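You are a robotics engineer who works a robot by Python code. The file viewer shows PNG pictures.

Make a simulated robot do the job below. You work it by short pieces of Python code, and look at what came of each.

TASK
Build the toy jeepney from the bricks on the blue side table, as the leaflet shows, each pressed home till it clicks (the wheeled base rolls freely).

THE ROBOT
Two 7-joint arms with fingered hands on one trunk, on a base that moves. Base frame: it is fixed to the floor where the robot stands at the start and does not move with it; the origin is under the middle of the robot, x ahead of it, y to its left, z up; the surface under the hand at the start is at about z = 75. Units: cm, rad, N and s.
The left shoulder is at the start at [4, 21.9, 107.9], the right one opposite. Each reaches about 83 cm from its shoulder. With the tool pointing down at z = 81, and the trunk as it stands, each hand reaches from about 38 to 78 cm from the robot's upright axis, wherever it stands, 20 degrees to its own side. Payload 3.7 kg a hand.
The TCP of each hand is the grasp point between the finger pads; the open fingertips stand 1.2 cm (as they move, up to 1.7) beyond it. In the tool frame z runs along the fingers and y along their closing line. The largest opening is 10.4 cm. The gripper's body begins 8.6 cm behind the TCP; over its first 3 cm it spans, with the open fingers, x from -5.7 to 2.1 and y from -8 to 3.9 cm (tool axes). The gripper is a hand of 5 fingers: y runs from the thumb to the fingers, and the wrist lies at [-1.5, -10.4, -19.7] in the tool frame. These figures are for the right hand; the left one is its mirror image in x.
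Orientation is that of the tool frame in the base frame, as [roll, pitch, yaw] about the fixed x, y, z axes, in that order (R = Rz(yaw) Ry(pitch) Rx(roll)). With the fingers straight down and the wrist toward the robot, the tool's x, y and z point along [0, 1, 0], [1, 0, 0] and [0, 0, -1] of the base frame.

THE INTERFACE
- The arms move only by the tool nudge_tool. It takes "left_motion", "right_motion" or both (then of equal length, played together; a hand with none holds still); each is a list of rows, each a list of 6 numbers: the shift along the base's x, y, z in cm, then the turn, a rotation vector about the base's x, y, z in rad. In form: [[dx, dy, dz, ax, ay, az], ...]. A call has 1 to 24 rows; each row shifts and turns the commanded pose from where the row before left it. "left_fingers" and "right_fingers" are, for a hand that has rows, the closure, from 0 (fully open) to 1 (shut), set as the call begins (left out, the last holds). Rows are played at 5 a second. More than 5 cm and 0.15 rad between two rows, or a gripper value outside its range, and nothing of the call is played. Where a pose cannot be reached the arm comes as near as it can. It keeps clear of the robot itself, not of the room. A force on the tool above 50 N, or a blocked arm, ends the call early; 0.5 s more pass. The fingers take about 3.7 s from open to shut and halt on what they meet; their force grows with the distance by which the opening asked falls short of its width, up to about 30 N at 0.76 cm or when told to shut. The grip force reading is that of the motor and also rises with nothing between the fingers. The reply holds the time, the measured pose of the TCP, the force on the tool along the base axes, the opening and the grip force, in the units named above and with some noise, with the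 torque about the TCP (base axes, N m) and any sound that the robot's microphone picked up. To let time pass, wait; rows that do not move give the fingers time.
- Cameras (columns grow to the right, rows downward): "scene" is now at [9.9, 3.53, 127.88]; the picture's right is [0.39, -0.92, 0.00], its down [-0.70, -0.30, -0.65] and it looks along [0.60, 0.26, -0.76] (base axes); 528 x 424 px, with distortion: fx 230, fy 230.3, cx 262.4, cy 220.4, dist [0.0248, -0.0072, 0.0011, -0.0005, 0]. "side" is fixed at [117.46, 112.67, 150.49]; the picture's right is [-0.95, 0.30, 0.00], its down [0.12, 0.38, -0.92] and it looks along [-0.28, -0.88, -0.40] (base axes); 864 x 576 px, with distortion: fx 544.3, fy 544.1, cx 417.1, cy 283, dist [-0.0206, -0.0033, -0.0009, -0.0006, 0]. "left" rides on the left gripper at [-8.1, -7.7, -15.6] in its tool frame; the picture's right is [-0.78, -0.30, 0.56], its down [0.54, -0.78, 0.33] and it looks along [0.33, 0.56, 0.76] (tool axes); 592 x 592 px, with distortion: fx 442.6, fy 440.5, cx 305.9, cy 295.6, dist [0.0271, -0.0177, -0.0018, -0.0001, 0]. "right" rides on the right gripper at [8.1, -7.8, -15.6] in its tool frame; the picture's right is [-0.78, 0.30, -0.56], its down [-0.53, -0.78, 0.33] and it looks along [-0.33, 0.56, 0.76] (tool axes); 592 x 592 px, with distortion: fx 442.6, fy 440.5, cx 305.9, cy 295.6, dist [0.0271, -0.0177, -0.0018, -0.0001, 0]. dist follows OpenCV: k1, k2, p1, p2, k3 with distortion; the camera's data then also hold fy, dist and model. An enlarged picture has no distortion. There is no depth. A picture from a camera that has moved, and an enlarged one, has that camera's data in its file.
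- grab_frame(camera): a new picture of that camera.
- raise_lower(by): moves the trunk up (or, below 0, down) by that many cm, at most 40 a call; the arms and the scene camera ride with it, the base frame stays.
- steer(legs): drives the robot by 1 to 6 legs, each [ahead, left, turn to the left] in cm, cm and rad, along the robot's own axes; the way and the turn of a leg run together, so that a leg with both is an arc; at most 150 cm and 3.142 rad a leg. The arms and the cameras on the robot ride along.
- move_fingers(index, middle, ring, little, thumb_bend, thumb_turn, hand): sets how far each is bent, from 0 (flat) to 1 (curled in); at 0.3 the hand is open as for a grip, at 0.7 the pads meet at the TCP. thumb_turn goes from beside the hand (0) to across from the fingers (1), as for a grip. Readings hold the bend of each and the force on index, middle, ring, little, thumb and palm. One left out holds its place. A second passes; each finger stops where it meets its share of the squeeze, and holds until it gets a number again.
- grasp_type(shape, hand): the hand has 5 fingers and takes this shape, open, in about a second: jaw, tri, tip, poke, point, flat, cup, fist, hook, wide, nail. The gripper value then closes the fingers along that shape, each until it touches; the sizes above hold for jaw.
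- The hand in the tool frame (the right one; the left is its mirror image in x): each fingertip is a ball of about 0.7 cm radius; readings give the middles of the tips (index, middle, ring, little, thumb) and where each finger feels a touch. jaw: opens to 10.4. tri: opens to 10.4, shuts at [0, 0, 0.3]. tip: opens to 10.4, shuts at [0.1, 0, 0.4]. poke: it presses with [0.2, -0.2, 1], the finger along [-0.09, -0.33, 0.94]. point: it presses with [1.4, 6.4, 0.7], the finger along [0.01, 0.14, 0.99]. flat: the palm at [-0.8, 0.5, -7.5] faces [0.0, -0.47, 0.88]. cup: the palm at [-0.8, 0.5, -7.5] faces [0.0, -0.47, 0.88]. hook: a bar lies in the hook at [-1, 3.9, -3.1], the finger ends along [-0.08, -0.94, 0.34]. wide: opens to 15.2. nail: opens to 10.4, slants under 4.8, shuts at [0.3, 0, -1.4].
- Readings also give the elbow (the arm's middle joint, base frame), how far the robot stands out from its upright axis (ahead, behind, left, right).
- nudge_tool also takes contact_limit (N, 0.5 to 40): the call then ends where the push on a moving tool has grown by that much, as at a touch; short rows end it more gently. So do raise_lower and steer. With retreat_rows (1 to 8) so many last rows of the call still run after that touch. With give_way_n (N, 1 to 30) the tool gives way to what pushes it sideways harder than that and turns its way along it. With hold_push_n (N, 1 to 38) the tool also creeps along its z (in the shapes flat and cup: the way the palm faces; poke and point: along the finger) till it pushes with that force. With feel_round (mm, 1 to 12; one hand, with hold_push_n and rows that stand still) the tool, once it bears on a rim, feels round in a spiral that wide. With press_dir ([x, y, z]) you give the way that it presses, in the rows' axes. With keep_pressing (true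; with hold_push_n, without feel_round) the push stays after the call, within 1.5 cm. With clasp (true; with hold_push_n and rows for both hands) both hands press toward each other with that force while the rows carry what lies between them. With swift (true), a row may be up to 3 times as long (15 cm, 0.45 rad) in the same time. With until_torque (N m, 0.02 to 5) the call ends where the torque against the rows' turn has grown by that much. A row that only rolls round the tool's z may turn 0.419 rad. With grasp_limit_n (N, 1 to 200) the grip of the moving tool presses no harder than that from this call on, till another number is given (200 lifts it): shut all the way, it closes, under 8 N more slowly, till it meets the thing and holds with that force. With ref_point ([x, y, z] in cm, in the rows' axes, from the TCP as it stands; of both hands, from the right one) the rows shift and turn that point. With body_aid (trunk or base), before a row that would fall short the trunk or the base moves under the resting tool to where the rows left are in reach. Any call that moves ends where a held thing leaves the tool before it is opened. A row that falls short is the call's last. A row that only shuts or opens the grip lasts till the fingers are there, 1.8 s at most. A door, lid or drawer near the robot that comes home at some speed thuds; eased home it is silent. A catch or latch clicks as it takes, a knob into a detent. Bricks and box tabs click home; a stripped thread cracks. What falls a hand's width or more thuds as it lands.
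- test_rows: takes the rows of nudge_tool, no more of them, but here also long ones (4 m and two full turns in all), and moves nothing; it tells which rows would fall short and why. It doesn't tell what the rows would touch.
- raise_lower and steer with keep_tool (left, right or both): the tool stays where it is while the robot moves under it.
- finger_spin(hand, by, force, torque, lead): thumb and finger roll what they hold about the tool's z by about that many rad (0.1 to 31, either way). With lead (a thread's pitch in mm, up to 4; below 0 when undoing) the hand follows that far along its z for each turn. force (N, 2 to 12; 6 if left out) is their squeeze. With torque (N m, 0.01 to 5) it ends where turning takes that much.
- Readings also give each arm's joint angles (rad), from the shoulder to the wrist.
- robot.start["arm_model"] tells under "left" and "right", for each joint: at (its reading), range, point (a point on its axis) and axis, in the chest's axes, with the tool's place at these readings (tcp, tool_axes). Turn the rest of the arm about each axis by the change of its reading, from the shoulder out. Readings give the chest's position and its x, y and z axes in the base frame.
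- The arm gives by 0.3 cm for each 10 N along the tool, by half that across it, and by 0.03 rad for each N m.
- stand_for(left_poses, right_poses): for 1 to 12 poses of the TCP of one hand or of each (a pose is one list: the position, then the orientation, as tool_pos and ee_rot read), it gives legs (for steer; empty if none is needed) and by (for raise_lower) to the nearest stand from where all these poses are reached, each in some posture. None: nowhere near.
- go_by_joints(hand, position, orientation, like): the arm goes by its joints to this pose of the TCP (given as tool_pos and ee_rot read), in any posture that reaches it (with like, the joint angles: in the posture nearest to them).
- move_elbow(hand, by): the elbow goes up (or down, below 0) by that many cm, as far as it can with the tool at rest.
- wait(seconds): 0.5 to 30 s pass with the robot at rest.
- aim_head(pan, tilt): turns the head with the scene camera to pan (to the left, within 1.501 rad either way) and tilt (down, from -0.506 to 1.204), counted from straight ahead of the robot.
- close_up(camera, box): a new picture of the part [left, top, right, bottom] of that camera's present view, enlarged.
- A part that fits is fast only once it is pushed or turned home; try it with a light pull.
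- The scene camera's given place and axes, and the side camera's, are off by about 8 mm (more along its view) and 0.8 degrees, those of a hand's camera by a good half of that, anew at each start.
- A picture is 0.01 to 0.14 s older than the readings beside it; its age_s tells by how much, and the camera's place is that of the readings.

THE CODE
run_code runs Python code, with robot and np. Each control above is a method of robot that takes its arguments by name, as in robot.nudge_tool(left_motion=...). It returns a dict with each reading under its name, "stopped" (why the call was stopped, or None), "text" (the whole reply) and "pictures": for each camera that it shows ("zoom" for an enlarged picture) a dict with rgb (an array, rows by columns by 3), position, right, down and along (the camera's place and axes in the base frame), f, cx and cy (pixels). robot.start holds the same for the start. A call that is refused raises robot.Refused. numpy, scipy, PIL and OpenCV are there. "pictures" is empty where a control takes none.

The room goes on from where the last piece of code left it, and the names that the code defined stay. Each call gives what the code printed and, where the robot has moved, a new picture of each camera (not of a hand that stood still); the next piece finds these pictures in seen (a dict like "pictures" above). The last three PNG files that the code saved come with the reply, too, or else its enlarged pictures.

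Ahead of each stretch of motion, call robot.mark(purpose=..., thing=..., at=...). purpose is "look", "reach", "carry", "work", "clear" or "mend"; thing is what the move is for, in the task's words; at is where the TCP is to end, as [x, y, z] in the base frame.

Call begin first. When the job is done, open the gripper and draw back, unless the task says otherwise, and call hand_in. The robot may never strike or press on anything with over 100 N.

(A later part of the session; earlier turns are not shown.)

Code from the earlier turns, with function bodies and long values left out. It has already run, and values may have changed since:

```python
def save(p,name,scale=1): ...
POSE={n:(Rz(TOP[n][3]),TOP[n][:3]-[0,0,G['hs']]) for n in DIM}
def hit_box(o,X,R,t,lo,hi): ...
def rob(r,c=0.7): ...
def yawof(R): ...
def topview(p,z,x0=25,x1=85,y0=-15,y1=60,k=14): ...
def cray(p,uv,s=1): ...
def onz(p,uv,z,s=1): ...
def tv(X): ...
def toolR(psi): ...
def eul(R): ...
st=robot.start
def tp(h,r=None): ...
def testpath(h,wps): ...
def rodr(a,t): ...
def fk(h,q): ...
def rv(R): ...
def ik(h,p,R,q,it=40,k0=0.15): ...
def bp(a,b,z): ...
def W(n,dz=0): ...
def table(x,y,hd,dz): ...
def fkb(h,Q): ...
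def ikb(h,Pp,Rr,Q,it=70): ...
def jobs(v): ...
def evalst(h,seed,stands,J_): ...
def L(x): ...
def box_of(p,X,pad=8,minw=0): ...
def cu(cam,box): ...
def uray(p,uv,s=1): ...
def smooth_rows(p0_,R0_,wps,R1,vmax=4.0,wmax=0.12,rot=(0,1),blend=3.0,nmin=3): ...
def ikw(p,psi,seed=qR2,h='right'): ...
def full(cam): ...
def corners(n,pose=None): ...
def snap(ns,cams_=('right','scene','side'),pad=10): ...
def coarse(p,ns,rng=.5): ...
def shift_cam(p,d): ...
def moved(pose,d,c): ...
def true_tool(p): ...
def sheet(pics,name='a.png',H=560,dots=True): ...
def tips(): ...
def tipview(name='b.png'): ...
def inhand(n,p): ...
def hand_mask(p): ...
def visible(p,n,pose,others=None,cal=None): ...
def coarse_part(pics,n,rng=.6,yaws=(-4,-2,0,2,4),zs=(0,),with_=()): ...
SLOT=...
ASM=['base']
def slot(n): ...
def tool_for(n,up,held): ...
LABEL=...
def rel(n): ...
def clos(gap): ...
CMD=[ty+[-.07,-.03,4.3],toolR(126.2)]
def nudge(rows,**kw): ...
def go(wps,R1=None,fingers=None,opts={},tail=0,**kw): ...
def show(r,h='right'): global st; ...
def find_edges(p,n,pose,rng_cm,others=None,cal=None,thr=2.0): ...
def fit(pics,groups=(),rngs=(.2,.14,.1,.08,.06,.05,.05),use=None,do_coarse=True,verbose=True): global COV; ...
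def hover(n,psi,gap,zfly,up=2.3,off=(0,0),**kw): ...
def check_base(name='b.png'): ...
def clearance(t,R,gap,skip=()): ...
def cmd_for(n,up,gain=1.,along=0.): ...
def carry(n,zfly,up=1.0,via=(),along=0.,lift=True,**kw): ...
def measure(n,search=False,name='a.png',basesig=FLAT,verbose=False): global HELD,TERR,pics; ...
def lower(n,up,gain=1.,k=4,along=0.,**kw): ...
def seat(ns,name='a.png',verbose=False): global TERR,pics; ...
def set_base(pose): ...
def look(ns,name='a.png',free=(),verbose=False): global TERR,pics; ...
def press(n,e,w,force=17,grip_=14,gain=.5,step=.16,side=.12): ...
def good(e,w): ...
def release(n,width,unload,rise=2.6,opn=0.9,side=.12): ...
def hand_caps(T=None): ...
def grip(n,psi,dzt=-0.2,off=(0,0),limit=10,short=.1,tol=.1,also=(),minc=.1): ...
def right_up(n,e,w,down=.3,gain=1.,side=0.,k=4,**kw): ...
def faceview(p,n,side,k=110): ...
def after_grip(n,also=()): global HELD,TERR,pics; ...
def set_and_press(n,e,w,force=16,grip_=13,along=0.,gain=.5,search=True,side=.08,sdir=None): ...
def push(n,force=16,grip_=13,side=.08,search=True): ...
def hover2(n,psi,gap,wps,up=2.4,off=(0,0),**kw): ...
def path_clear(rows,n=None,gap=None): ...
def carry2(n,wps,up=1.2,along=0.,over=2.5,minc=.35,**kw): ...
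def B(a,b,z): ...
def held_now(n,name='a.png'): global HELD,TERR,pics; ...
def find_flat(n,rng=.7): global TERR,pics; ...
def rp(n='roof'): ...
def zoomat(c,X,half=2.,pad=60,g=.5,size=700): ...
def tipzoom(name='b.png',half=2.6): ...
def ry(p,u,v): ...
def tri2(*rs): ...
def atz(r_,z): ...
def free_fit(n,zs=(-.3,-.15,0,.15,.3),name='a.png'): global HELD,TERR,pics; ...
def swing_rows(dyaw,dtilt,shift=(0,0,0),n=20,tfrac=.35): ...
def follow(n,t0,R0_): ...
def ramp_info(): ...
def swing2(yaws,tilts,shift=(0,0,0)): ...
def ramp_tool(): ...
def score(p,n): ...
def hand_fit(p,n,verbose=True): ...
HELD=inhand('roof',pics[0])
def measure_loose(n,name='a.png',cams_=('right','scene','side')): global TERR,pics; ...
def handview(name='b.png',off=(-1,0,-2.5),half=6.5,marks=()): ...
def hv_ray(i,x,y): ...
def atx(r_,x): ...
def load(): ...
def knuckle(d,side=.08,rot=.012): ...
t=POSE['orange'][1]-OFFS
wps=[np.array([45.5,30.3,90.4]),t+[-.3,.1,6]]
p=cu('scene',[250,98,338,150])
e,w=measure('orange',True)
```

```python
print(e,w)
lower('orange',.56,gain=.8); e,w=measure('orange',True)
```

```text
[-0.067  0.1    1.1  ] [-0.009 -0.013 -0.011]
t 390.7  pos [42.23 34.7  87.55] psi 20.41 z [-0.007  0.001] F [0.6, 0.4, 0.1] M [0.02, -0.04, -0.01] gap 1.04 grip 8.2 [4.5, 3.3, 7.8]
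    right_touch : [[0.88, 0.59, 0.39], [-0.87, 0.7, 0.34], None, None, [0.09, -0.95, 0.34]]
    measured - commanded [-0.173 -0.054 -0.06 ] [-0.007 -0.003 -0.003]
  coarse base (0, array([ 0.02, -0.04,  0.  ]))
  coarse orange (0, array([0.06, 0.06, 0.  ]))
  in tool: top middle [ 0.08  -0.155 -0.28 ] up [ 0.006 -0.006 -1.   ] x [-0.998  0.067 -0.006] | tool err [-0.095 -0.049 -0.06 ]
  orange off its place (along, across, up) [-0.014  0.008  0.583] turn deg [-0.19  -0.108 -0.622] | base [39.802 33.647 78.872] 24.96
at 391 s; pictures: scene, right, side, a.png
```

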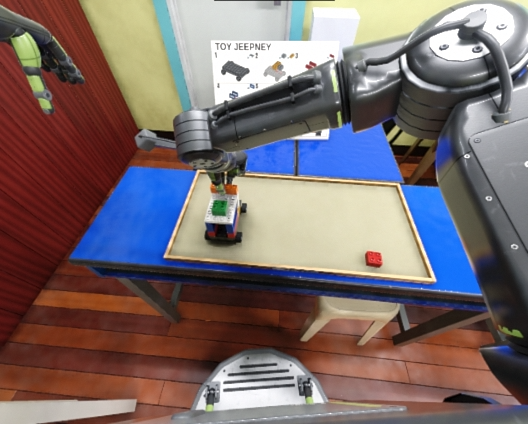

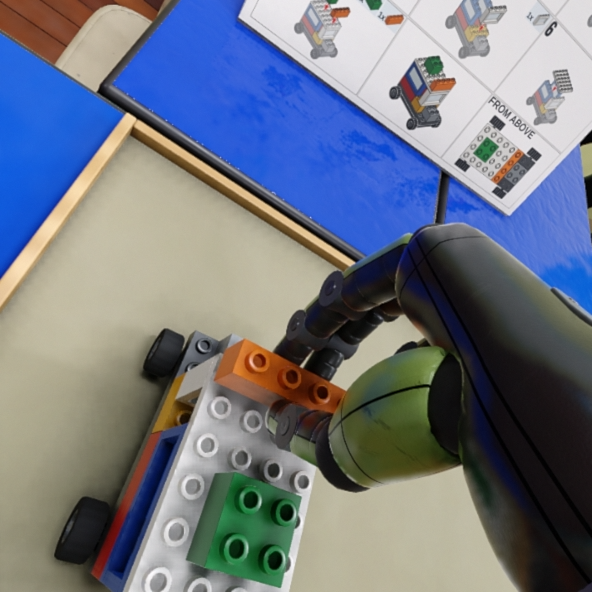

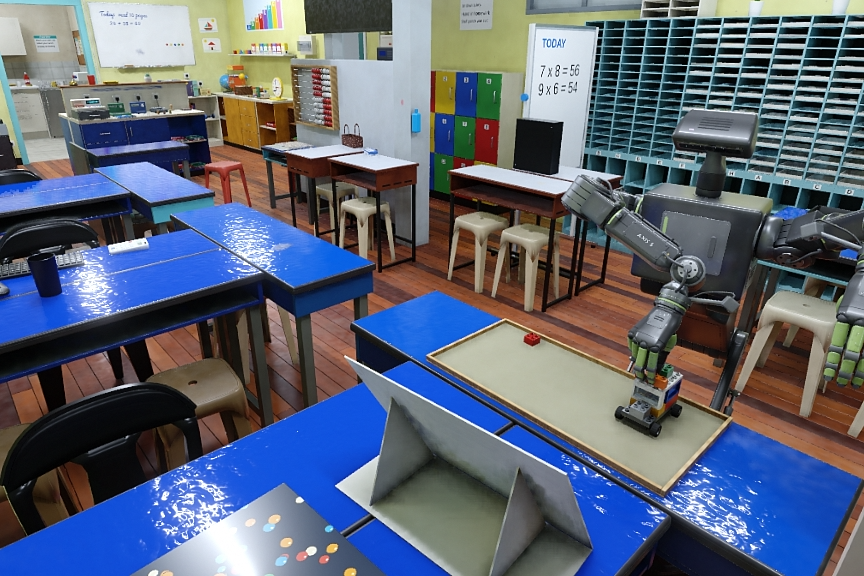

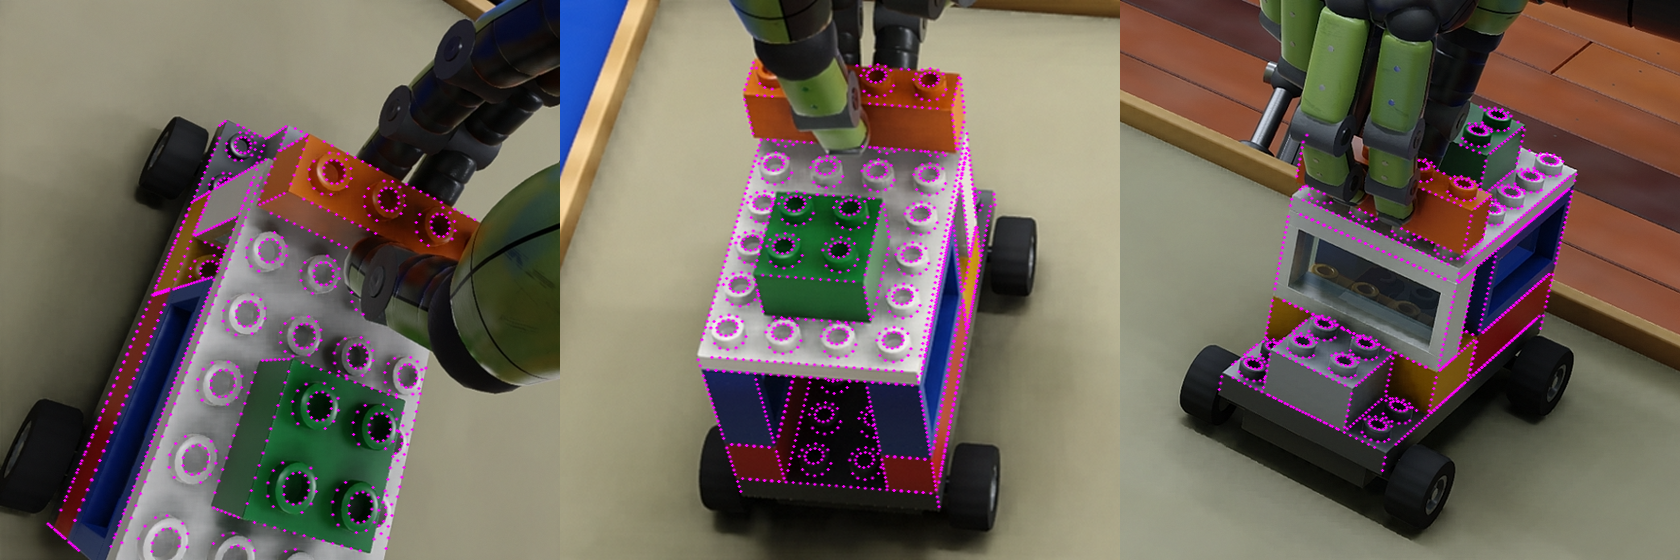

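```python
e,w=set_and_press('orange',e*[0,0,1],w,force=16,grip_=13,gain=.6)
```

```text
t 391.7  pos [42.25 34.68 87.38] psi 20.87 z [-0.009  0.001] F [-1.3, 0.2, 4.6] M [0.01, 0.03, 0.01] gap 1.05 grip 8.5 [4.5, 3.6, 8.1]
    right_touch : [[0.86, 0.59, 0.38], [-0.88, 0.64, 0.36], None, None, [0.1, -0.91, 0.28]]
    measured - commanded [-0.156 -0.073  0.153] [-0.008 -0.004 -0.001]
  coarse base (0, array([-0.04, -0.04,  0.  ]))
  coarse orange (1.5, array([ 0.18, -0.06, -0.15]))
  in tool: top middle [-0.029 -0.046 -0.198] up [ 0.009 -0.006 -1.   ] x [-0.997  0.073 -0.01 ] | tool err [-0.249  0.031 -0.04 ]
  orange off its place (along, across, up) [ 0.003 -0.008  0.348] turn deg [-0.351  0.053  0.078] | base [39.784 33.641 78.873] 25.01
t 393.7  pos [42.36 34.7  86.91] psi 20.92 z [-0.011  0.008] F [0.39, -1.34, 19.54] M [-0.03, 0.16, -0.01] gap 1.08 grip 13.1 [7.4, 7.7, 22.9]
    right_touch : [[0.8, 0.58, 0.41], [-0.87, 0.64, 0.41], None, None, [0.28, -1.2, 0.59]]
    measured - commanded [ 0.046 -0.017  0.915] [ 0.002 -0.009 -0.   ]
  coarse base (0, array([0.14, 0.02, 0.  ]))
  coarse orange (1.5, array([0.06, 0.18, 0.15]))
  in tool: top middle [ 0.124  0.016 -0.44 ] up [ 0.038 -0.012 -0.999] x [-0.997  0.071 -0.039] | tool err [-0.259 -0.052 -0.078]
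  orange off its place (along, across, up) [ 0.004 -0.011  0.082] turn deg [-1.604 -0.181  0.014] | base [39.913 33.707 78.874] 25.01
at 394 s; pictures: scene, right, side, a.png
```

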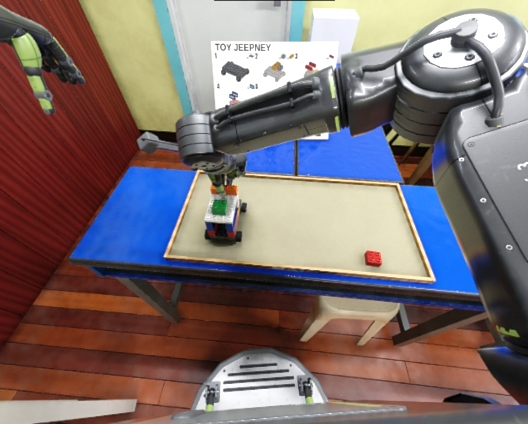

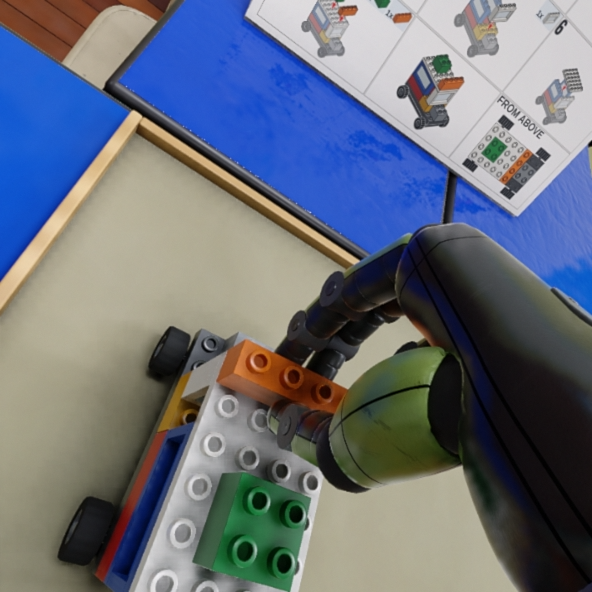

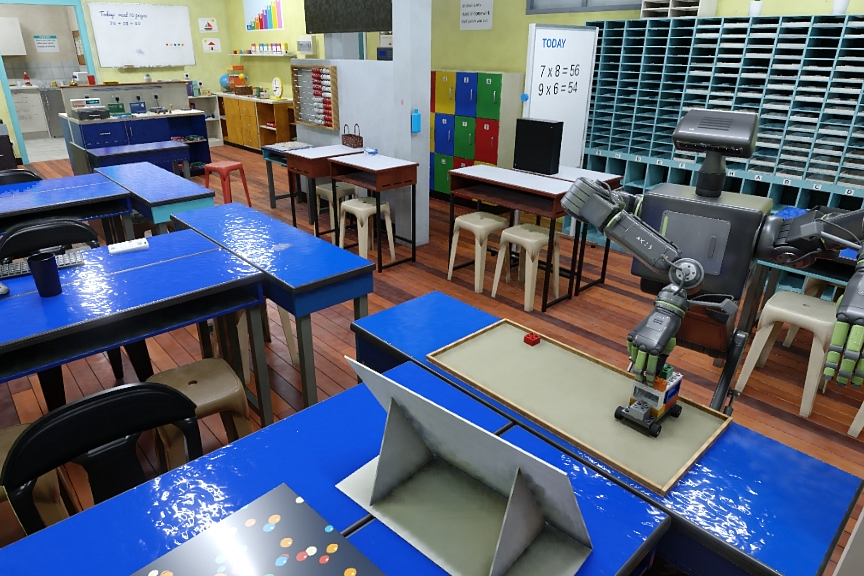

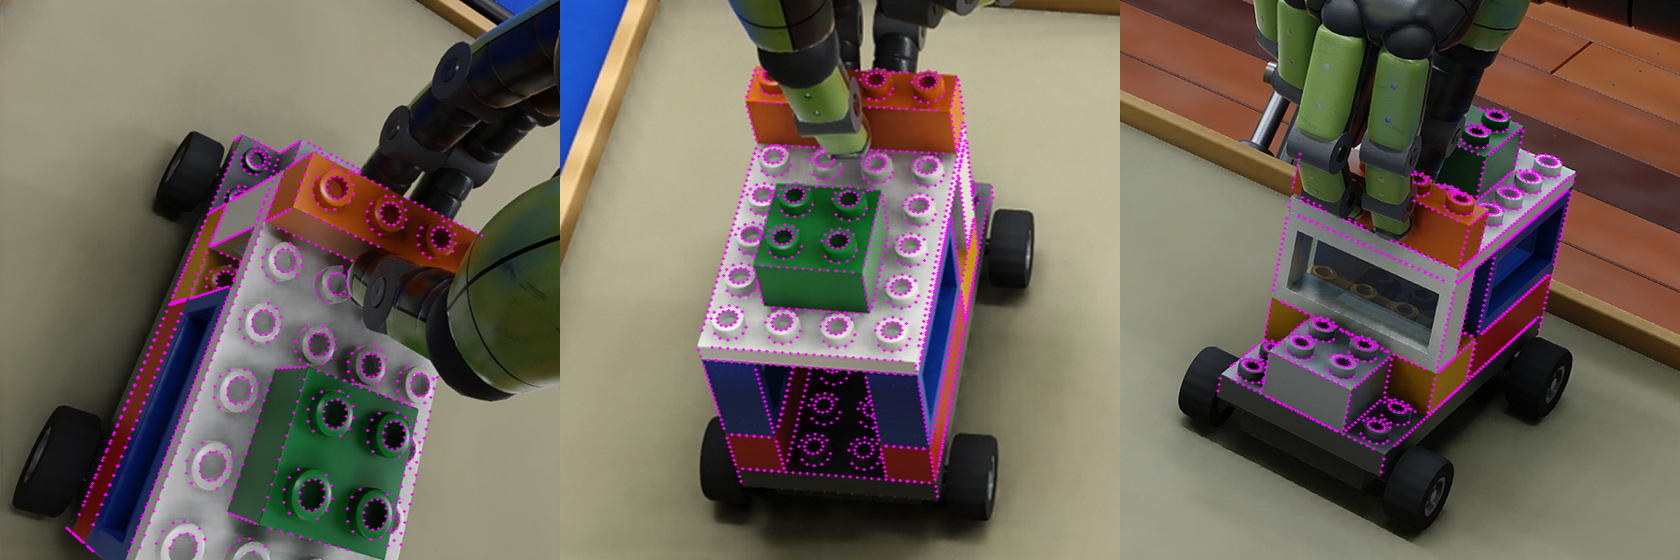

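```python
print(tips())
a=cu('side',[625,355,685,395]);b=cu('scene',[205,178,245,210]);c=cu('right',[210,325,360,475])
save(a,'a.png',1);save(b,'b.png',2);save(c,'c.png',1.5)
```

```text
   tips [[0.81, 1.06, 0.34], [-0.92, 1.25, 0.22], [0.07, -1.47, 0.35]] [0.67, 0.67, 1.0, 1.0, 0.65, 1.0]
None
at 394 s; pictures: a.png, b.png, c.png
```

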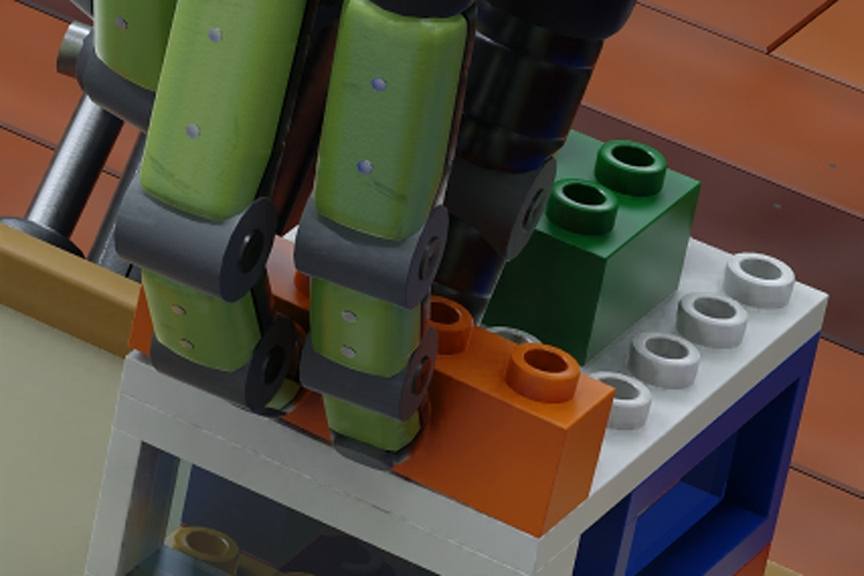

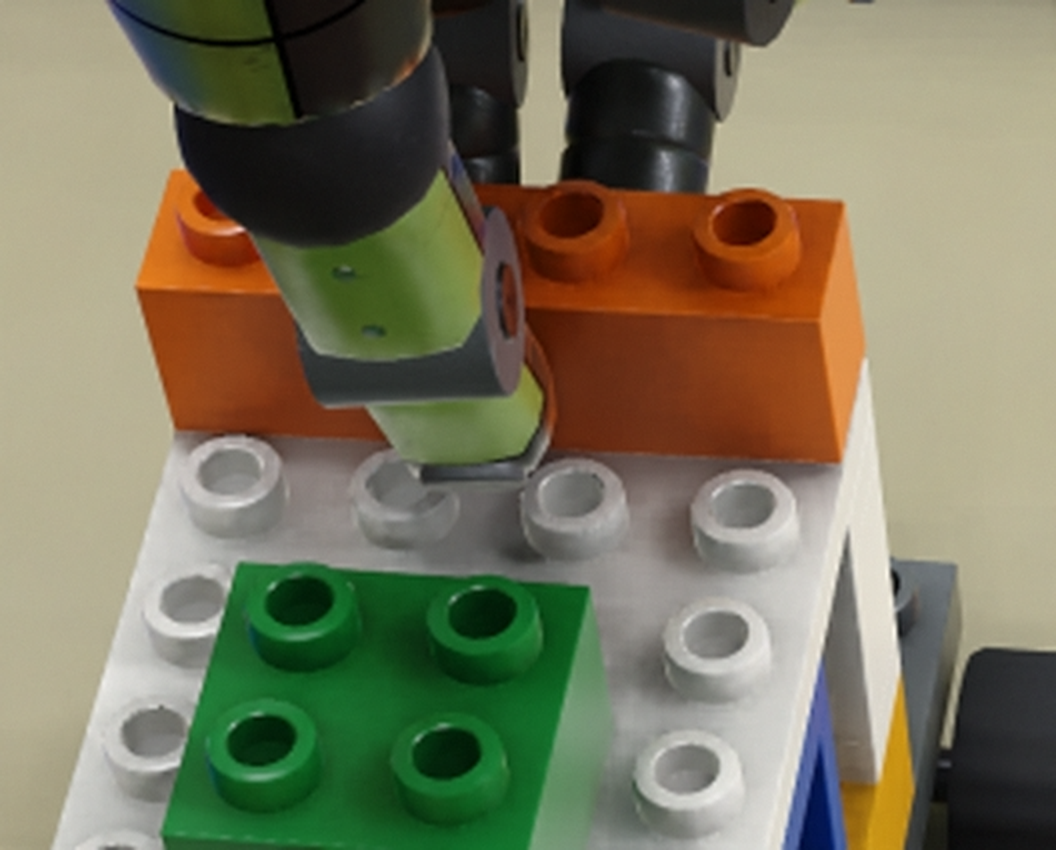

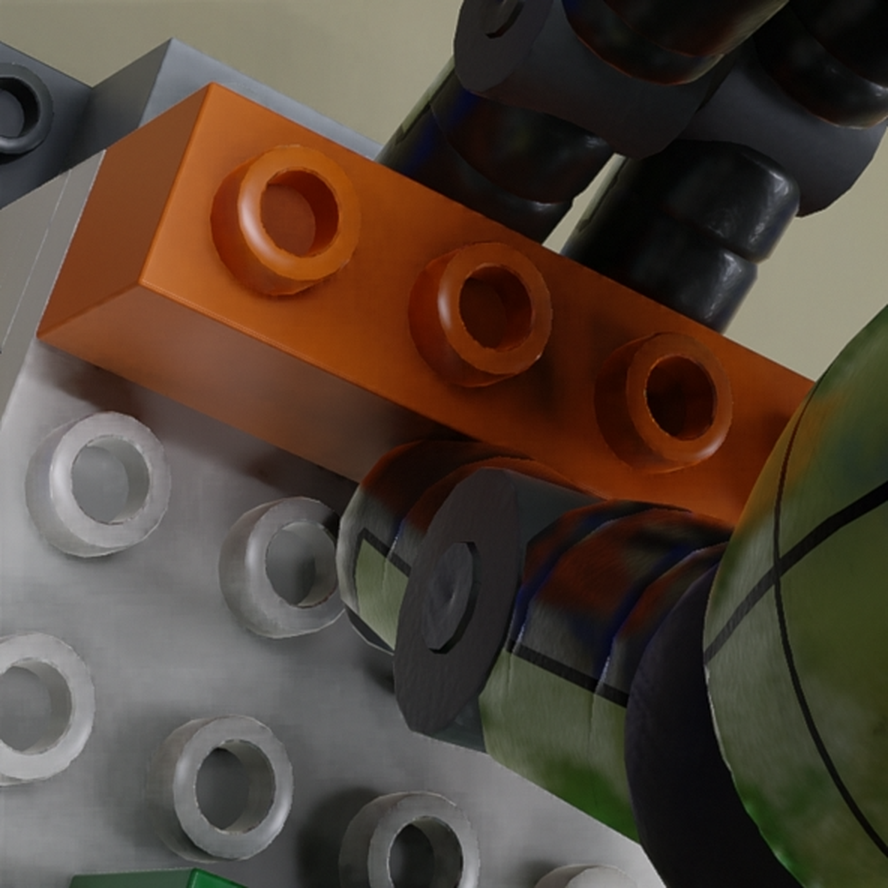

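```python
robot.mark(purpose='work',thing=LABEL['orange'],at=L(tp('right')[0]-[0,0,.1]))
e,w=right_up('orange',e,w,down=.6,gain=1.1,k=4,right_fingers=1.0,grasp_limit_n=19)
```

```text
t 395.0  pos [42.36 34.73 86.79] psi 20.87 z [-0.029  0.039] F [0.34, -1.17, 28.62] M [-0.08, 0.28, 0.02] gap 1.07 grip 18.3 [10.4, 10.8, 37.3]
    right_touch : [[0.93, 0.63, 0.42], [-0.97, 0.81, 0.44], None, None, [0.21, -1.33, 0.73]]
    measured - commanded [0.022 0.052 1.395] [ 0.007 -0.008 -0.001]
  coarse base (0, array([0.08, 0.02, 0.  ]))
  coarse orange (1.5, array([ 0.06,  0.06, -0.15]))
  in tool: top middle [ 0.14   0.042 -0.374] up [ 0.056 -0.012 -0.998] x [-0.996  0.07  -0.057] | tool err [-0.18  -0.077  0.049]
  orange off its place (along, across, up) [-0.001 -0.003  0.028] turn deg [-0.441 -0.138 -0.009] | base [40.006 33.753 78.875] 25.01
at 395 s; pictures: scene, side, a.png
```

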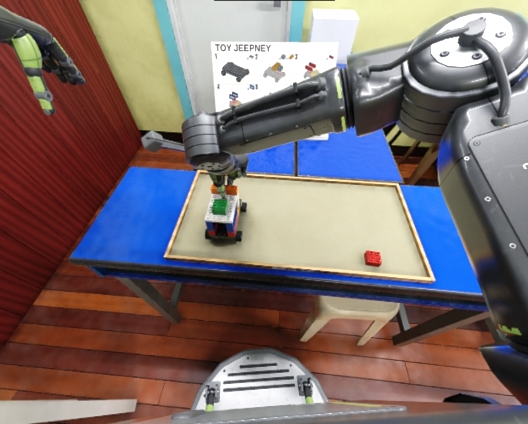

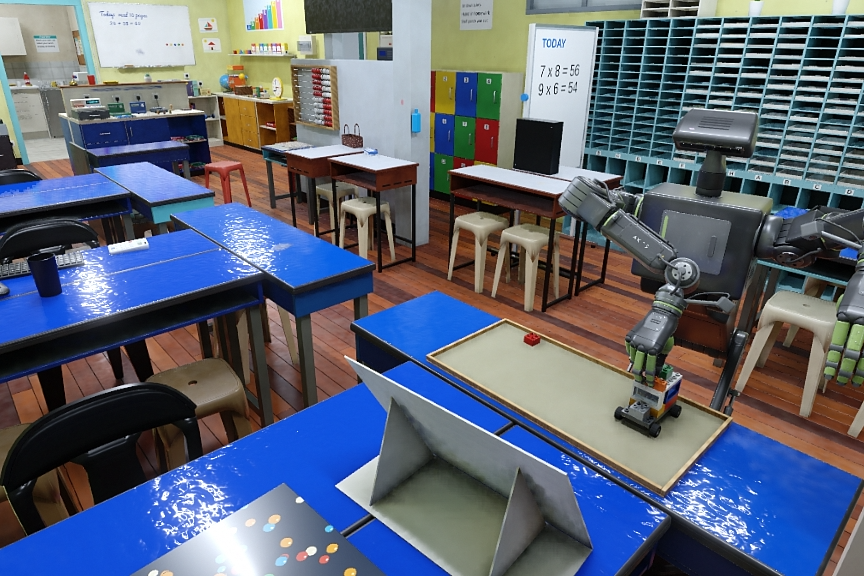

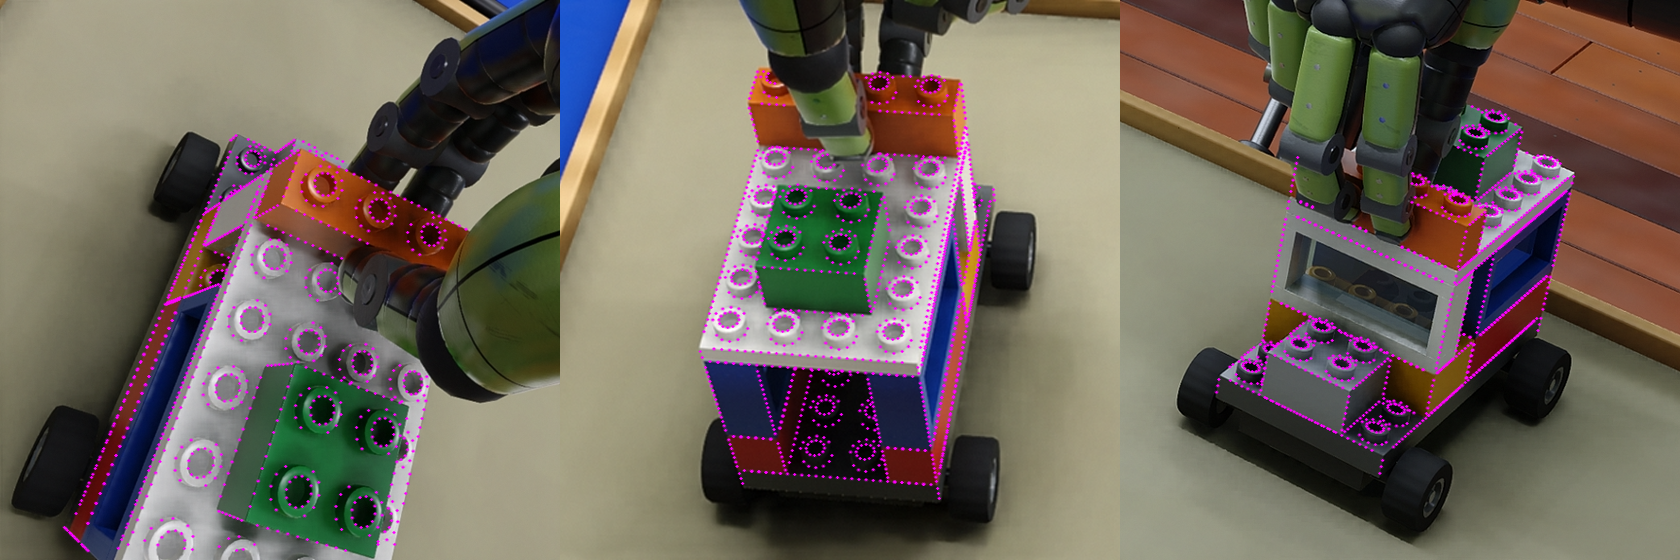

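```python
print([l for l in st['text'].split('\n') if 'click' in l or 'heard' in l] if 'text' in st else st.keys())
if not ('text' in st and 'click' in st['text']):
    e,w=right_up('orange',e,np.array([-.022,-.002,0]),down=.33,gain=1.,k=3,right_fingers=1.0,grasp_limit_n=22)
```

```text
[]
t 396.1  pos [42.5  34.8  86.77] psi 21.10 z [-0.041  0.058] F [1.31, -1.59, 31.82] M [-0.1, 0.31, -0.02] gap 1.08 grip 22.2 [12.6, 12.8, 42.1]
    right_touch : [[0.86, 0.73, 0.47], [-0.71, 0.77, 0.3], None, None, [0.1, -1.23, 0.7]]
    heard : click
    measured - commanded [0.145 0.151 1.705] [ 0.007 -0.007  0.003]
  coarse base (0, array([ 0.02, -0.04,  0.  ]))
  coarse orange (0, array([-0.24, -0.24,  0.15]))
  in tool: top middle [-0.011 -0.269 -0.497] up [ 0.073 -0.015 -0.997] x [-0.995  0.066 -0.074] | tool err [-0.084  0.115 -0.064]
  orange off its place (along, across, up) [-0.007 -0.002  0.013] turn deg [-0.217 -0.033 -0.031] | base [40.015 33.756 78.876] 25.01
at 396 s; pictures: scene, side, a.png
```

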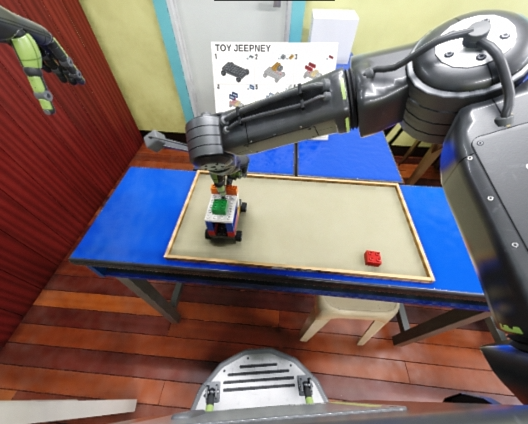

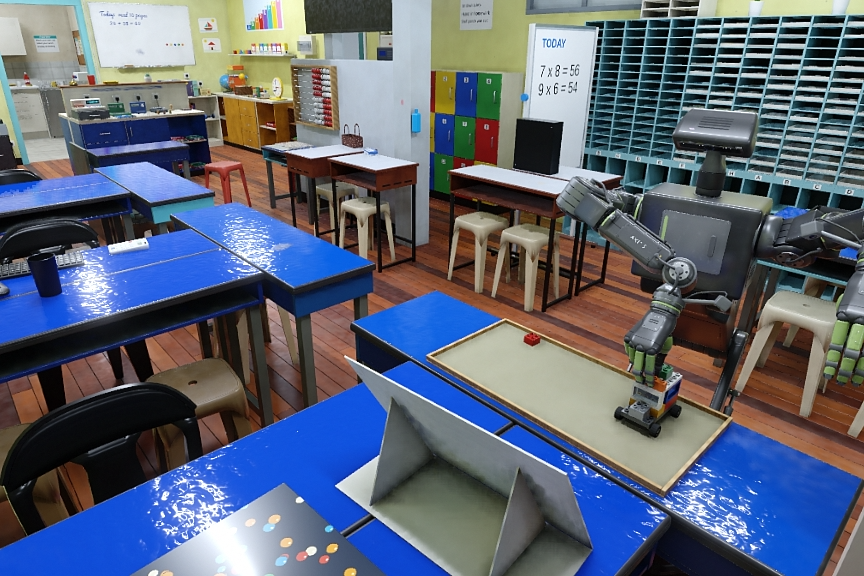

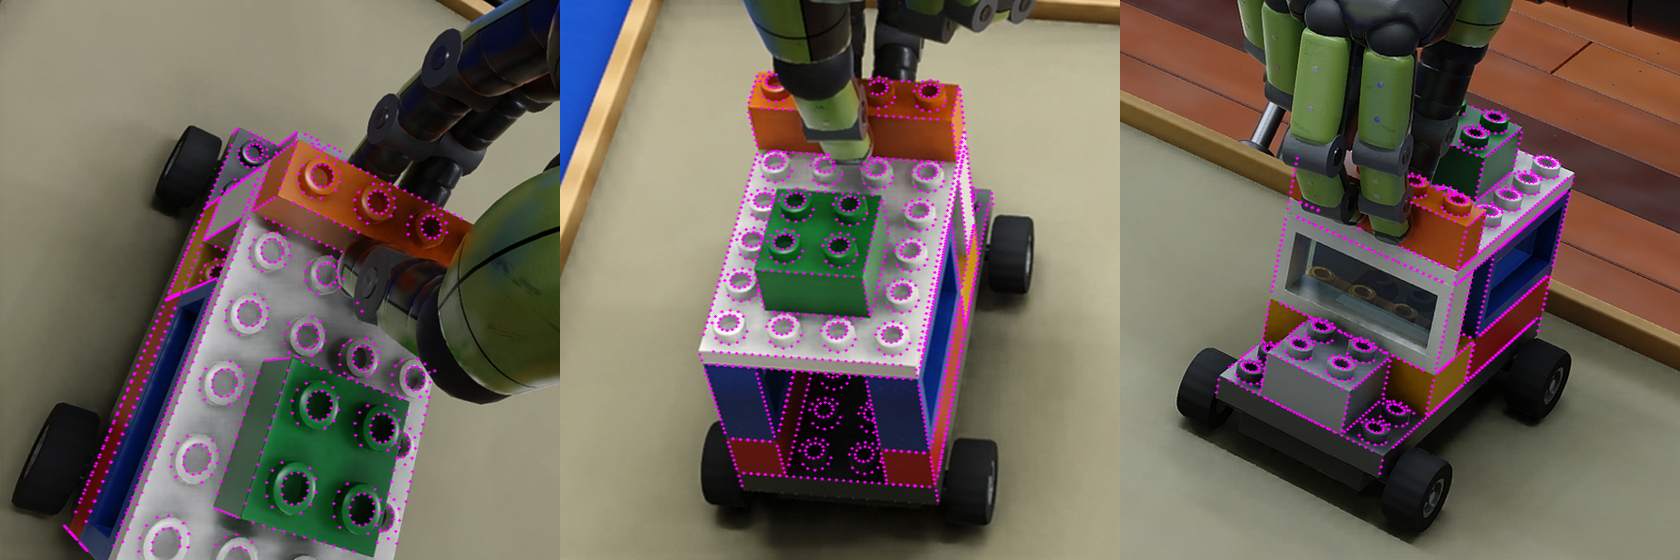

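```python
POSE['orange']=slot('orange'); ASM.append('orange') if 'orange' not in ASM else None
robot.mark(purpose='clear',thing=LABEL['orange'],at=L(CMD[0]+[.1,.14,1.75+3.4]))
Rb_=POSE['base'][0]
r=nudge([np.r_[.1,.14,1.75,-Rb_[:,0]*.02]/5]*5,right_fingers=1.0,grasp_limit_n=8)
if not r['stopped']:
    z=np.array([0,0,.01,.02,.08,.22,.33,.34])*3.4
    r=nudge([[0,0,a,0,0,0] for a in z],right_fingers=clos(1.6+.9))
check_base(); tips()
```

```text
t 397.6  pos [42.28 34.84 86.85] psi 21.10 z [-0.035  0.027] F [0.5, -2.3, 5.0] M [0.0, 0.0, -0.03] gap 1.04 grip 7.7 [4.8, 4.2, 12.3]
    right_touch : [[0.78, 0.52, 0.42], [-0.97, 0.71, 0.49], None, None, [0.13, -1.13, 0.49]]
    measured - commanded [-0.175  0.051  0.035] [-0.006 -0.004  0.003]
t 400.7  pos [42.37 34.8  90.15] psi 21.21 z [-0.037  0.027] F [0.2, -0.5, -0.4] M [-0.01, 0.06, -0.01] gap 2.56 grip 0.1 [0.0, 0.0, 0.0]
    measured - commanded [-0.085  0.011 -0.065] [-0.005 -0.002  0.005]
  coarse base (0, array([-0.16, -0.1 ,  0.  ]))
  base [39.846 33.679 78.876] 25.011553590655872
   tips [[0.72, 2.0, 0.35], [-0.89, 1.87, 0.41], [-0.02, -2.05, 0.26]] [0.6, 0.61, 0.95, 0.96, 0.6, 1.0]
at 401 s; pictures: scene, right, side, b.png
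```

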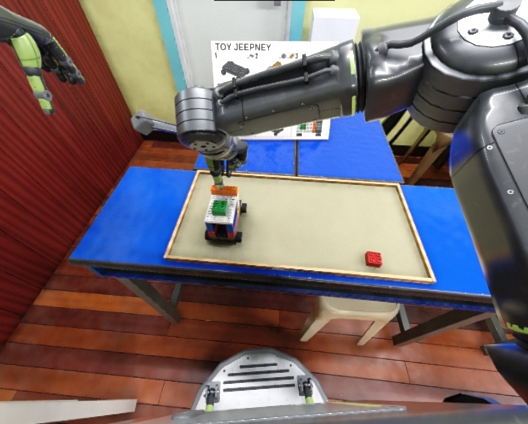

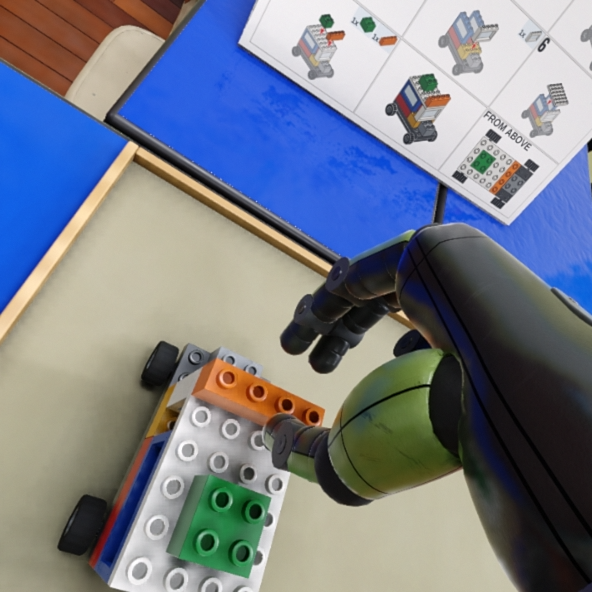

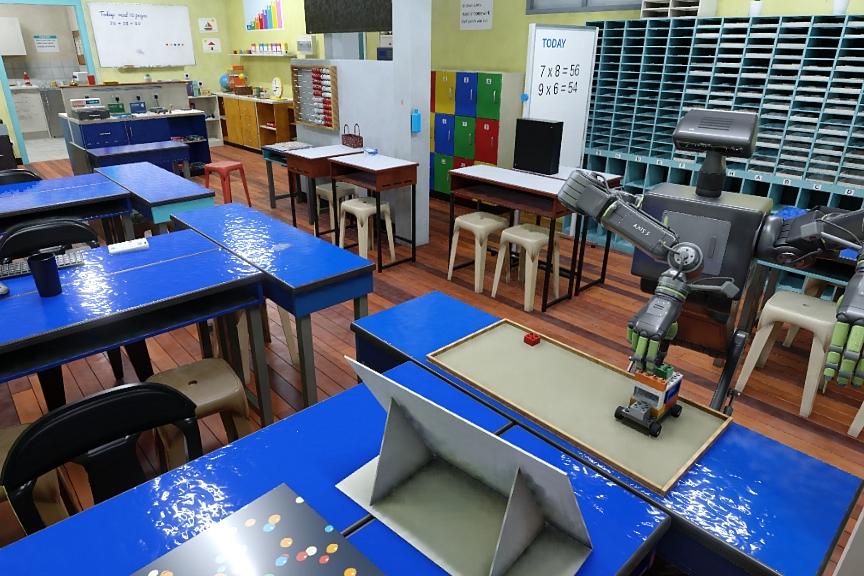

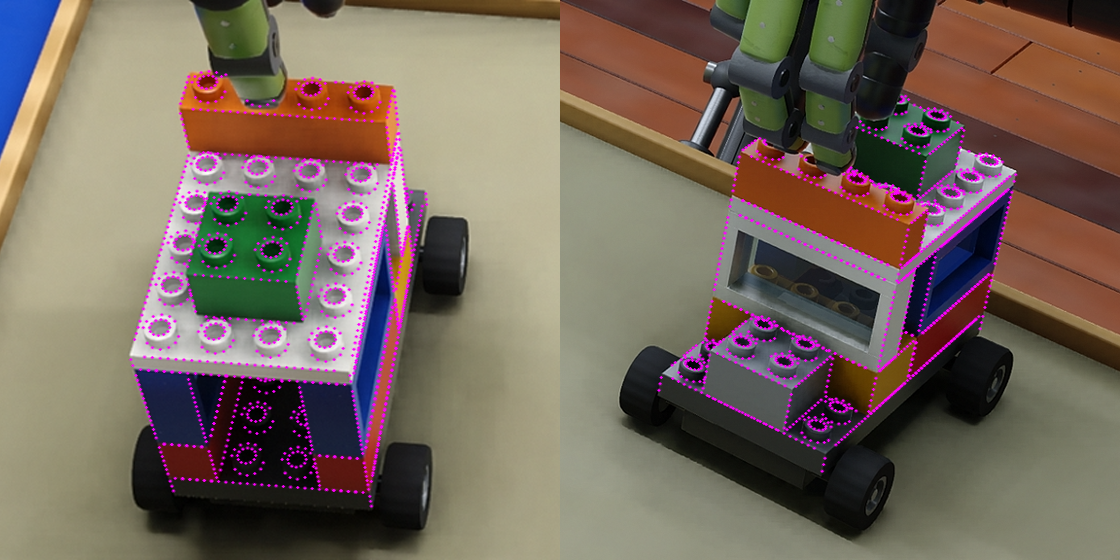

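```python
print(ASM)
for n in ASM[1:]:
    seat([n])
a=cu('side',[610,360,700,440]);save(a,'b.png',1.5)
c=cu('right',[50,310,335,592]);save(c,'c.png',1.6)
print(st['right_tool_pos'] if 'right_tool_pos' in st else list(st.keys()), st.get('right_elbow'), st.get('left_tool_pos'))
```

```text
['base', 'yellow', 'grey', 'redB', 'redA', 'blueL', 'blueR', 'ws', 'roof', 'green', 'orange']
  coarse base (0, array([ 0.02, -0.04,  0.  ]))
  tool on base [ 2.612  0.012 11.125]
  yellow off its place (along, across, up) [-0.023  0.001  0.011] turn deg [-0.015  0.548 -0.075] | base [39.852 33.683 78.877] 25.01
  coarse base (0, array([ 0.02, -0.04,  0.  ]))
  tool on base [ 2.613  0.012 11.123]
  grey off its place (along, across, up) [-0.006 -0.006 -0.012] turn deg [0.034 0.171 0.105] | base [39.846 33.678 78.879] 25.01
  coarse base (0, array([ 0.02, -0.04,  0.  ]))
  tool on base [ 2.613  0.012 11.124]
  redB off its place (along, across, up) [-0.012 -0.003 -0.014] turn deg [ 0.167  0.326 -0.168] | base [39.846 33.679 78.88 ] 25.02
  coarse base (0, array([ 0.02, -0.04,  0.  ]))
  tool on base [ 2.613  0.012 11.125]
  redA off its place (along, across, up) [-0.201 -0.048  0.256] turn deg [-0.11   0.77   0.111] | base [39.847 33.68  78.881] 25.02
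  coarse base (0, array([ 0.02, -0.04,  0.  ]))
  tool on base [ 2.613  0.012 11.125]
  blueL off its place (along, across, up) [-0.439 -0.05  -0.201] turn deg [-1.268  5.465  1.117] | base [39.849 33.681 78.882] 25.02
  coarse base (0, array([ 0.02, -0.04,  0.  ]))
  tool on base [ 2.613  0.013 11.125]
  blueR off its place (along, across, up) [0.003 0.001 0.012] turn deg [-0.072 -0.041  0.008] | base [39.85  33.682 78.883] 25.02
  coarse base (0, array([ 0.02, -0.04,  0.  ]))
  tool on base [ 2.614  0.013 11.124]
  ws off its place (along, across, up) [-0.017  0.001 -0.022] turn deg [-0.033  0.344 -0.004] | base [39.85  33.681 78.884] 25.01
  coarse base (0, array([ 0.02, -0.04,  0.  ]))
  tool on base [ 2.613  0.014 11.126]
  roof off its place (along, across, up) [0.003 0.    0.006] turn deg [-0.077 -0.217  0.044] | base [39.854 33.685 78.885] 25.02
  coarse base (0, array([ 0.02, -0.04,  0.  ]))
  tool on base [ 2.614  0.014 11.126]
  green off its place (along, across, up) [ 0.003 -0.003 -0.003] turn deg [ 0.003 -0.067 -0.055] | base [39.856 33.687 78.886] 25.02
  coarse base (0, array([ 0.02, -0.04,  0.  ]))
  tool on base [ 2.614  0.014 11.128]
  orange off its place (along, across, up) [-0.003 -0.002  0.012] turn deg [-0.141  0.021 -0.077] | base [39.857 33.687 78.887] 25.02
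[42.37, 34.8, 90.15] [42.51, 2.05, 118.9] [33.42, 62.69, 105.87]
at 401 s; pictures: a.png, b.png, c.png
```

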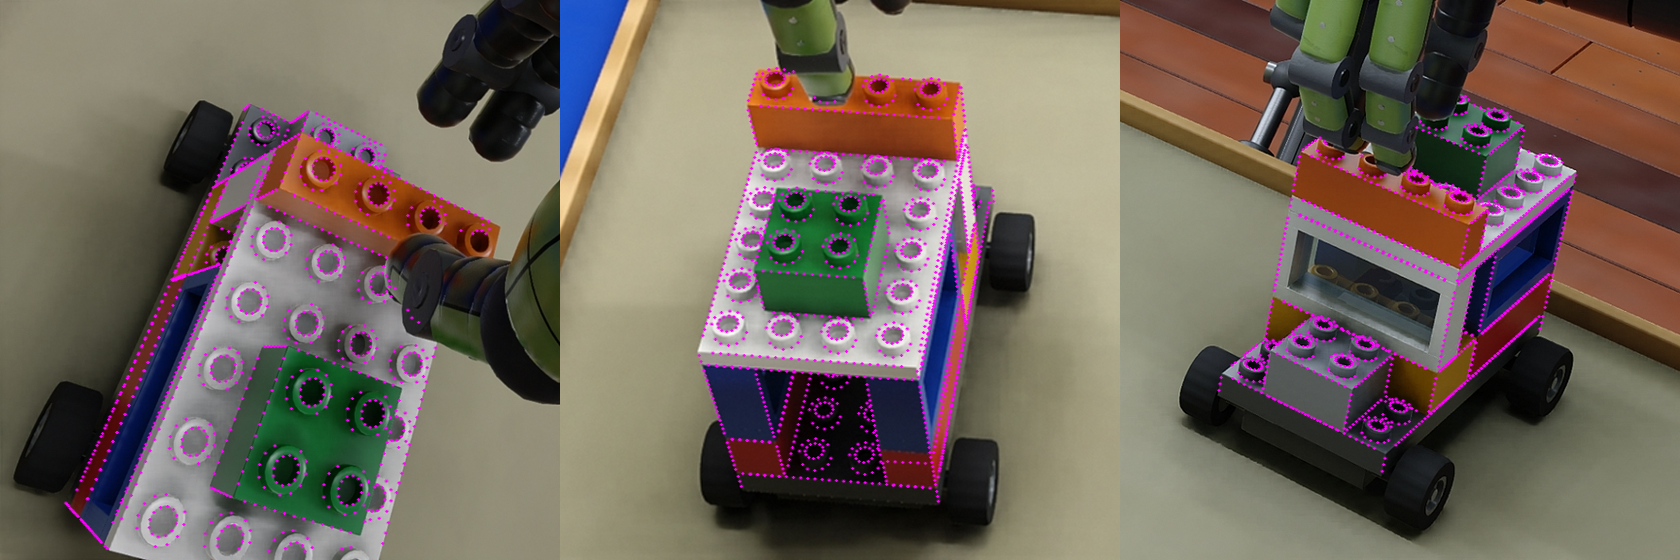

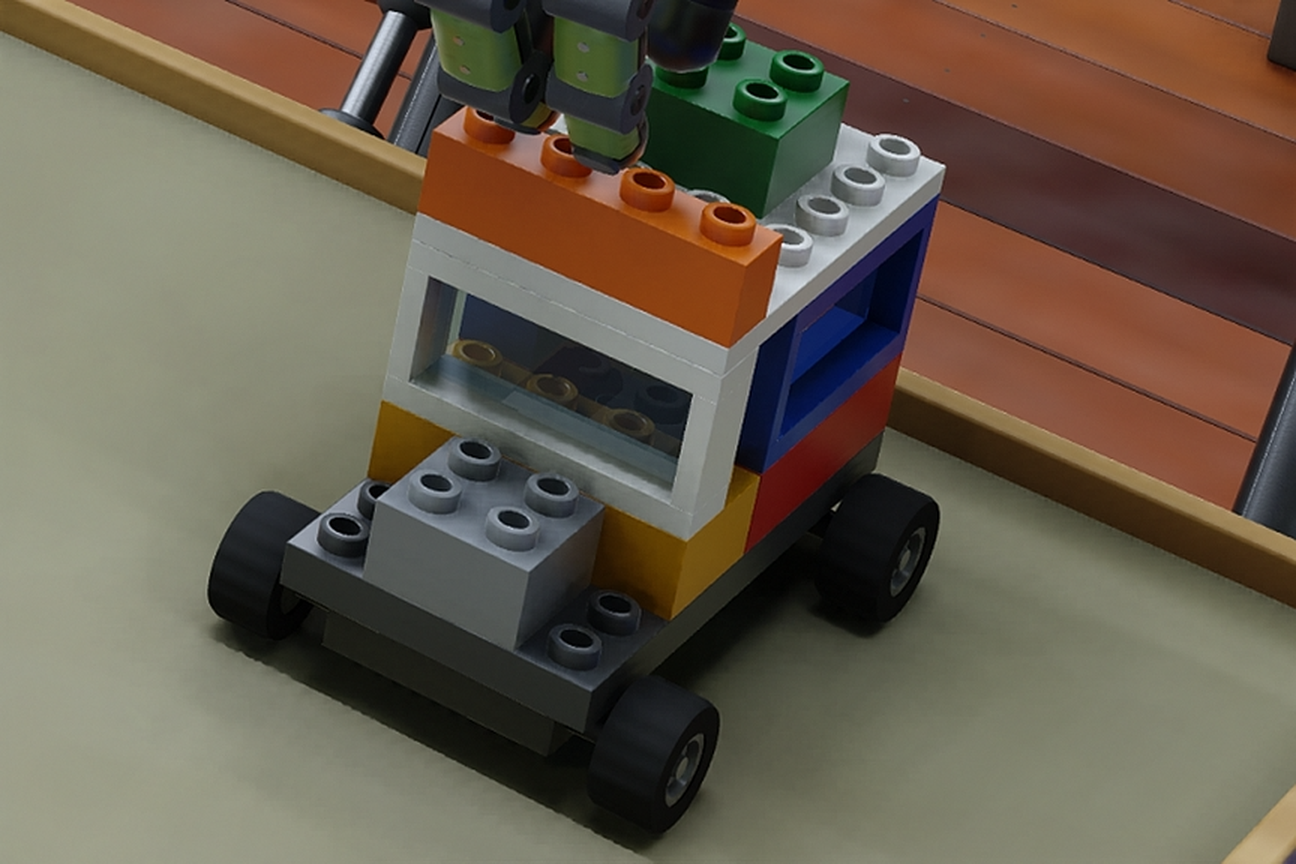

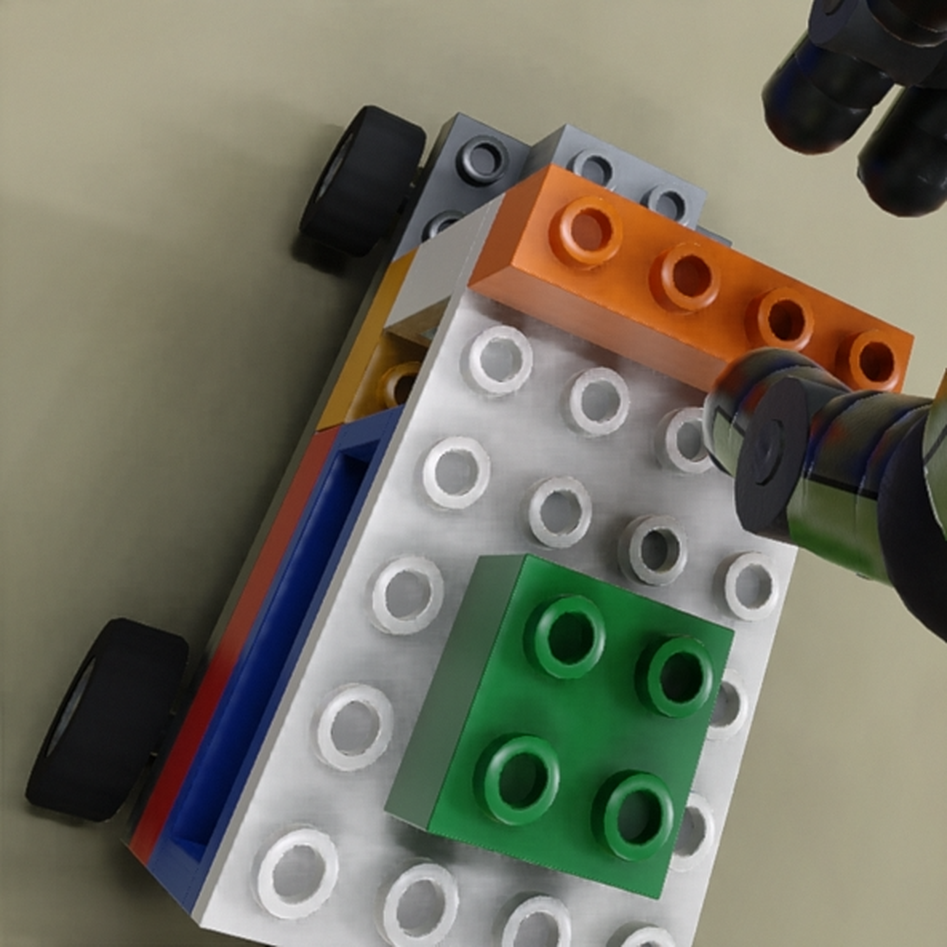

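```python
for n in ASM[1:]: POSE[n]=slot(n)
Rb_,tb_=POSE['base']
print({n:np.round(Rb_.T@(POSE[n][1]-tb_),1).tolist() for n in ASM[1:]})
X=[tb_+Rb_@np.array(v) for v in([-6.4,-3.2,0],[-6.4,-3.2,6.5],[3.2,-3.2,8.5],[3.2,-3.2,0])]
C=np.array([[-0.78,0.30,-0.56],[-0.53,-0.78,0.33],[-0.33,0.56,0.76]])
for P,psi in [((41,14,96),50),((41,13,96),60),((43,12,96),65),((44,12,97),70),((38,16,96),45),((45,13,96),75)]:
    R=toolR(psi) if abs(yawof(toolR(psi))-90-psi)<1 else toolR(np.radians(psi))
    c=np.array(P)+R@[8.1,-7.8,-15.6]
    uv=[(C@R.T@(x-c)) for x in X];uv=[(int(306+442*q[0]/q[2]),int(296+442*q[1]/q[2])) for q in uv]
    rows=smooth_rows(CMD[0],CMD[1],[CMD[0]+[0,-2,3.5],np.array(P,float)],R)
    print(P,psi,'cam on base',np.round(Rb_.T@(c-tb_),1),uv,len(rows),robot.test_rows(right_motion=rows)['text'].split('\n')[0][:150])
```

```text
{'yellow': [1.6, 0.0, 1.9], 'grey': [4.8, -0.0, 1.9], 'redB': [-3.2, 2.4, 1.9], 'redA': [-3.2, -2.4, 1.9], 'blueL': [-3.2, -2.4, 5.8], 'blueR': [-3.2, 2.4, 5.8], 'ws': [2.4, -0.0, 5.8], 'roof': [-1.6, 0.0, 6.4], 'green': [-3.2, 0.0, 8.3], 'orange': [2.4, -0.0, 8.3]}
(41, 14, 96) 50 cam on base [-17.8 -14.3  32.7] [(55, 244), (69, 199), (201, 138), (163, 198)] 9 every row is in reach
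(41, 13, 96) 60 cam on base [-18.8 -17.1  32.7] [(92, 222), (111, 176), (242, 142), (199, 198)] 9 every row is in reach
(43, 12, 96) 65 cam on base [-17.5 -19.8  32.7] [(84, 202), (102, 153), (238, 132), (196, 189)] 10 every row is in reach
(44, 12, 97) 70 cam on base [-16.7 -21.2  33.7] [(89, 203), (107, 156), (241, 144), (200, 198)] 11 every row is in reach
(38, 16, 96) 45 cam on base [-19.3 -10.3  32.7] [(90, 272), (110, 233), (226, 159), (185, 215)] 9 every row is in reach
(45, 13, 96) 75 cam on base [-15.3 -21.7  32.7] [(96, 200), (115, 152), (254, 150), (210, 204)] 11 every row is in reach
at 401 s; pictures: scene, side
```

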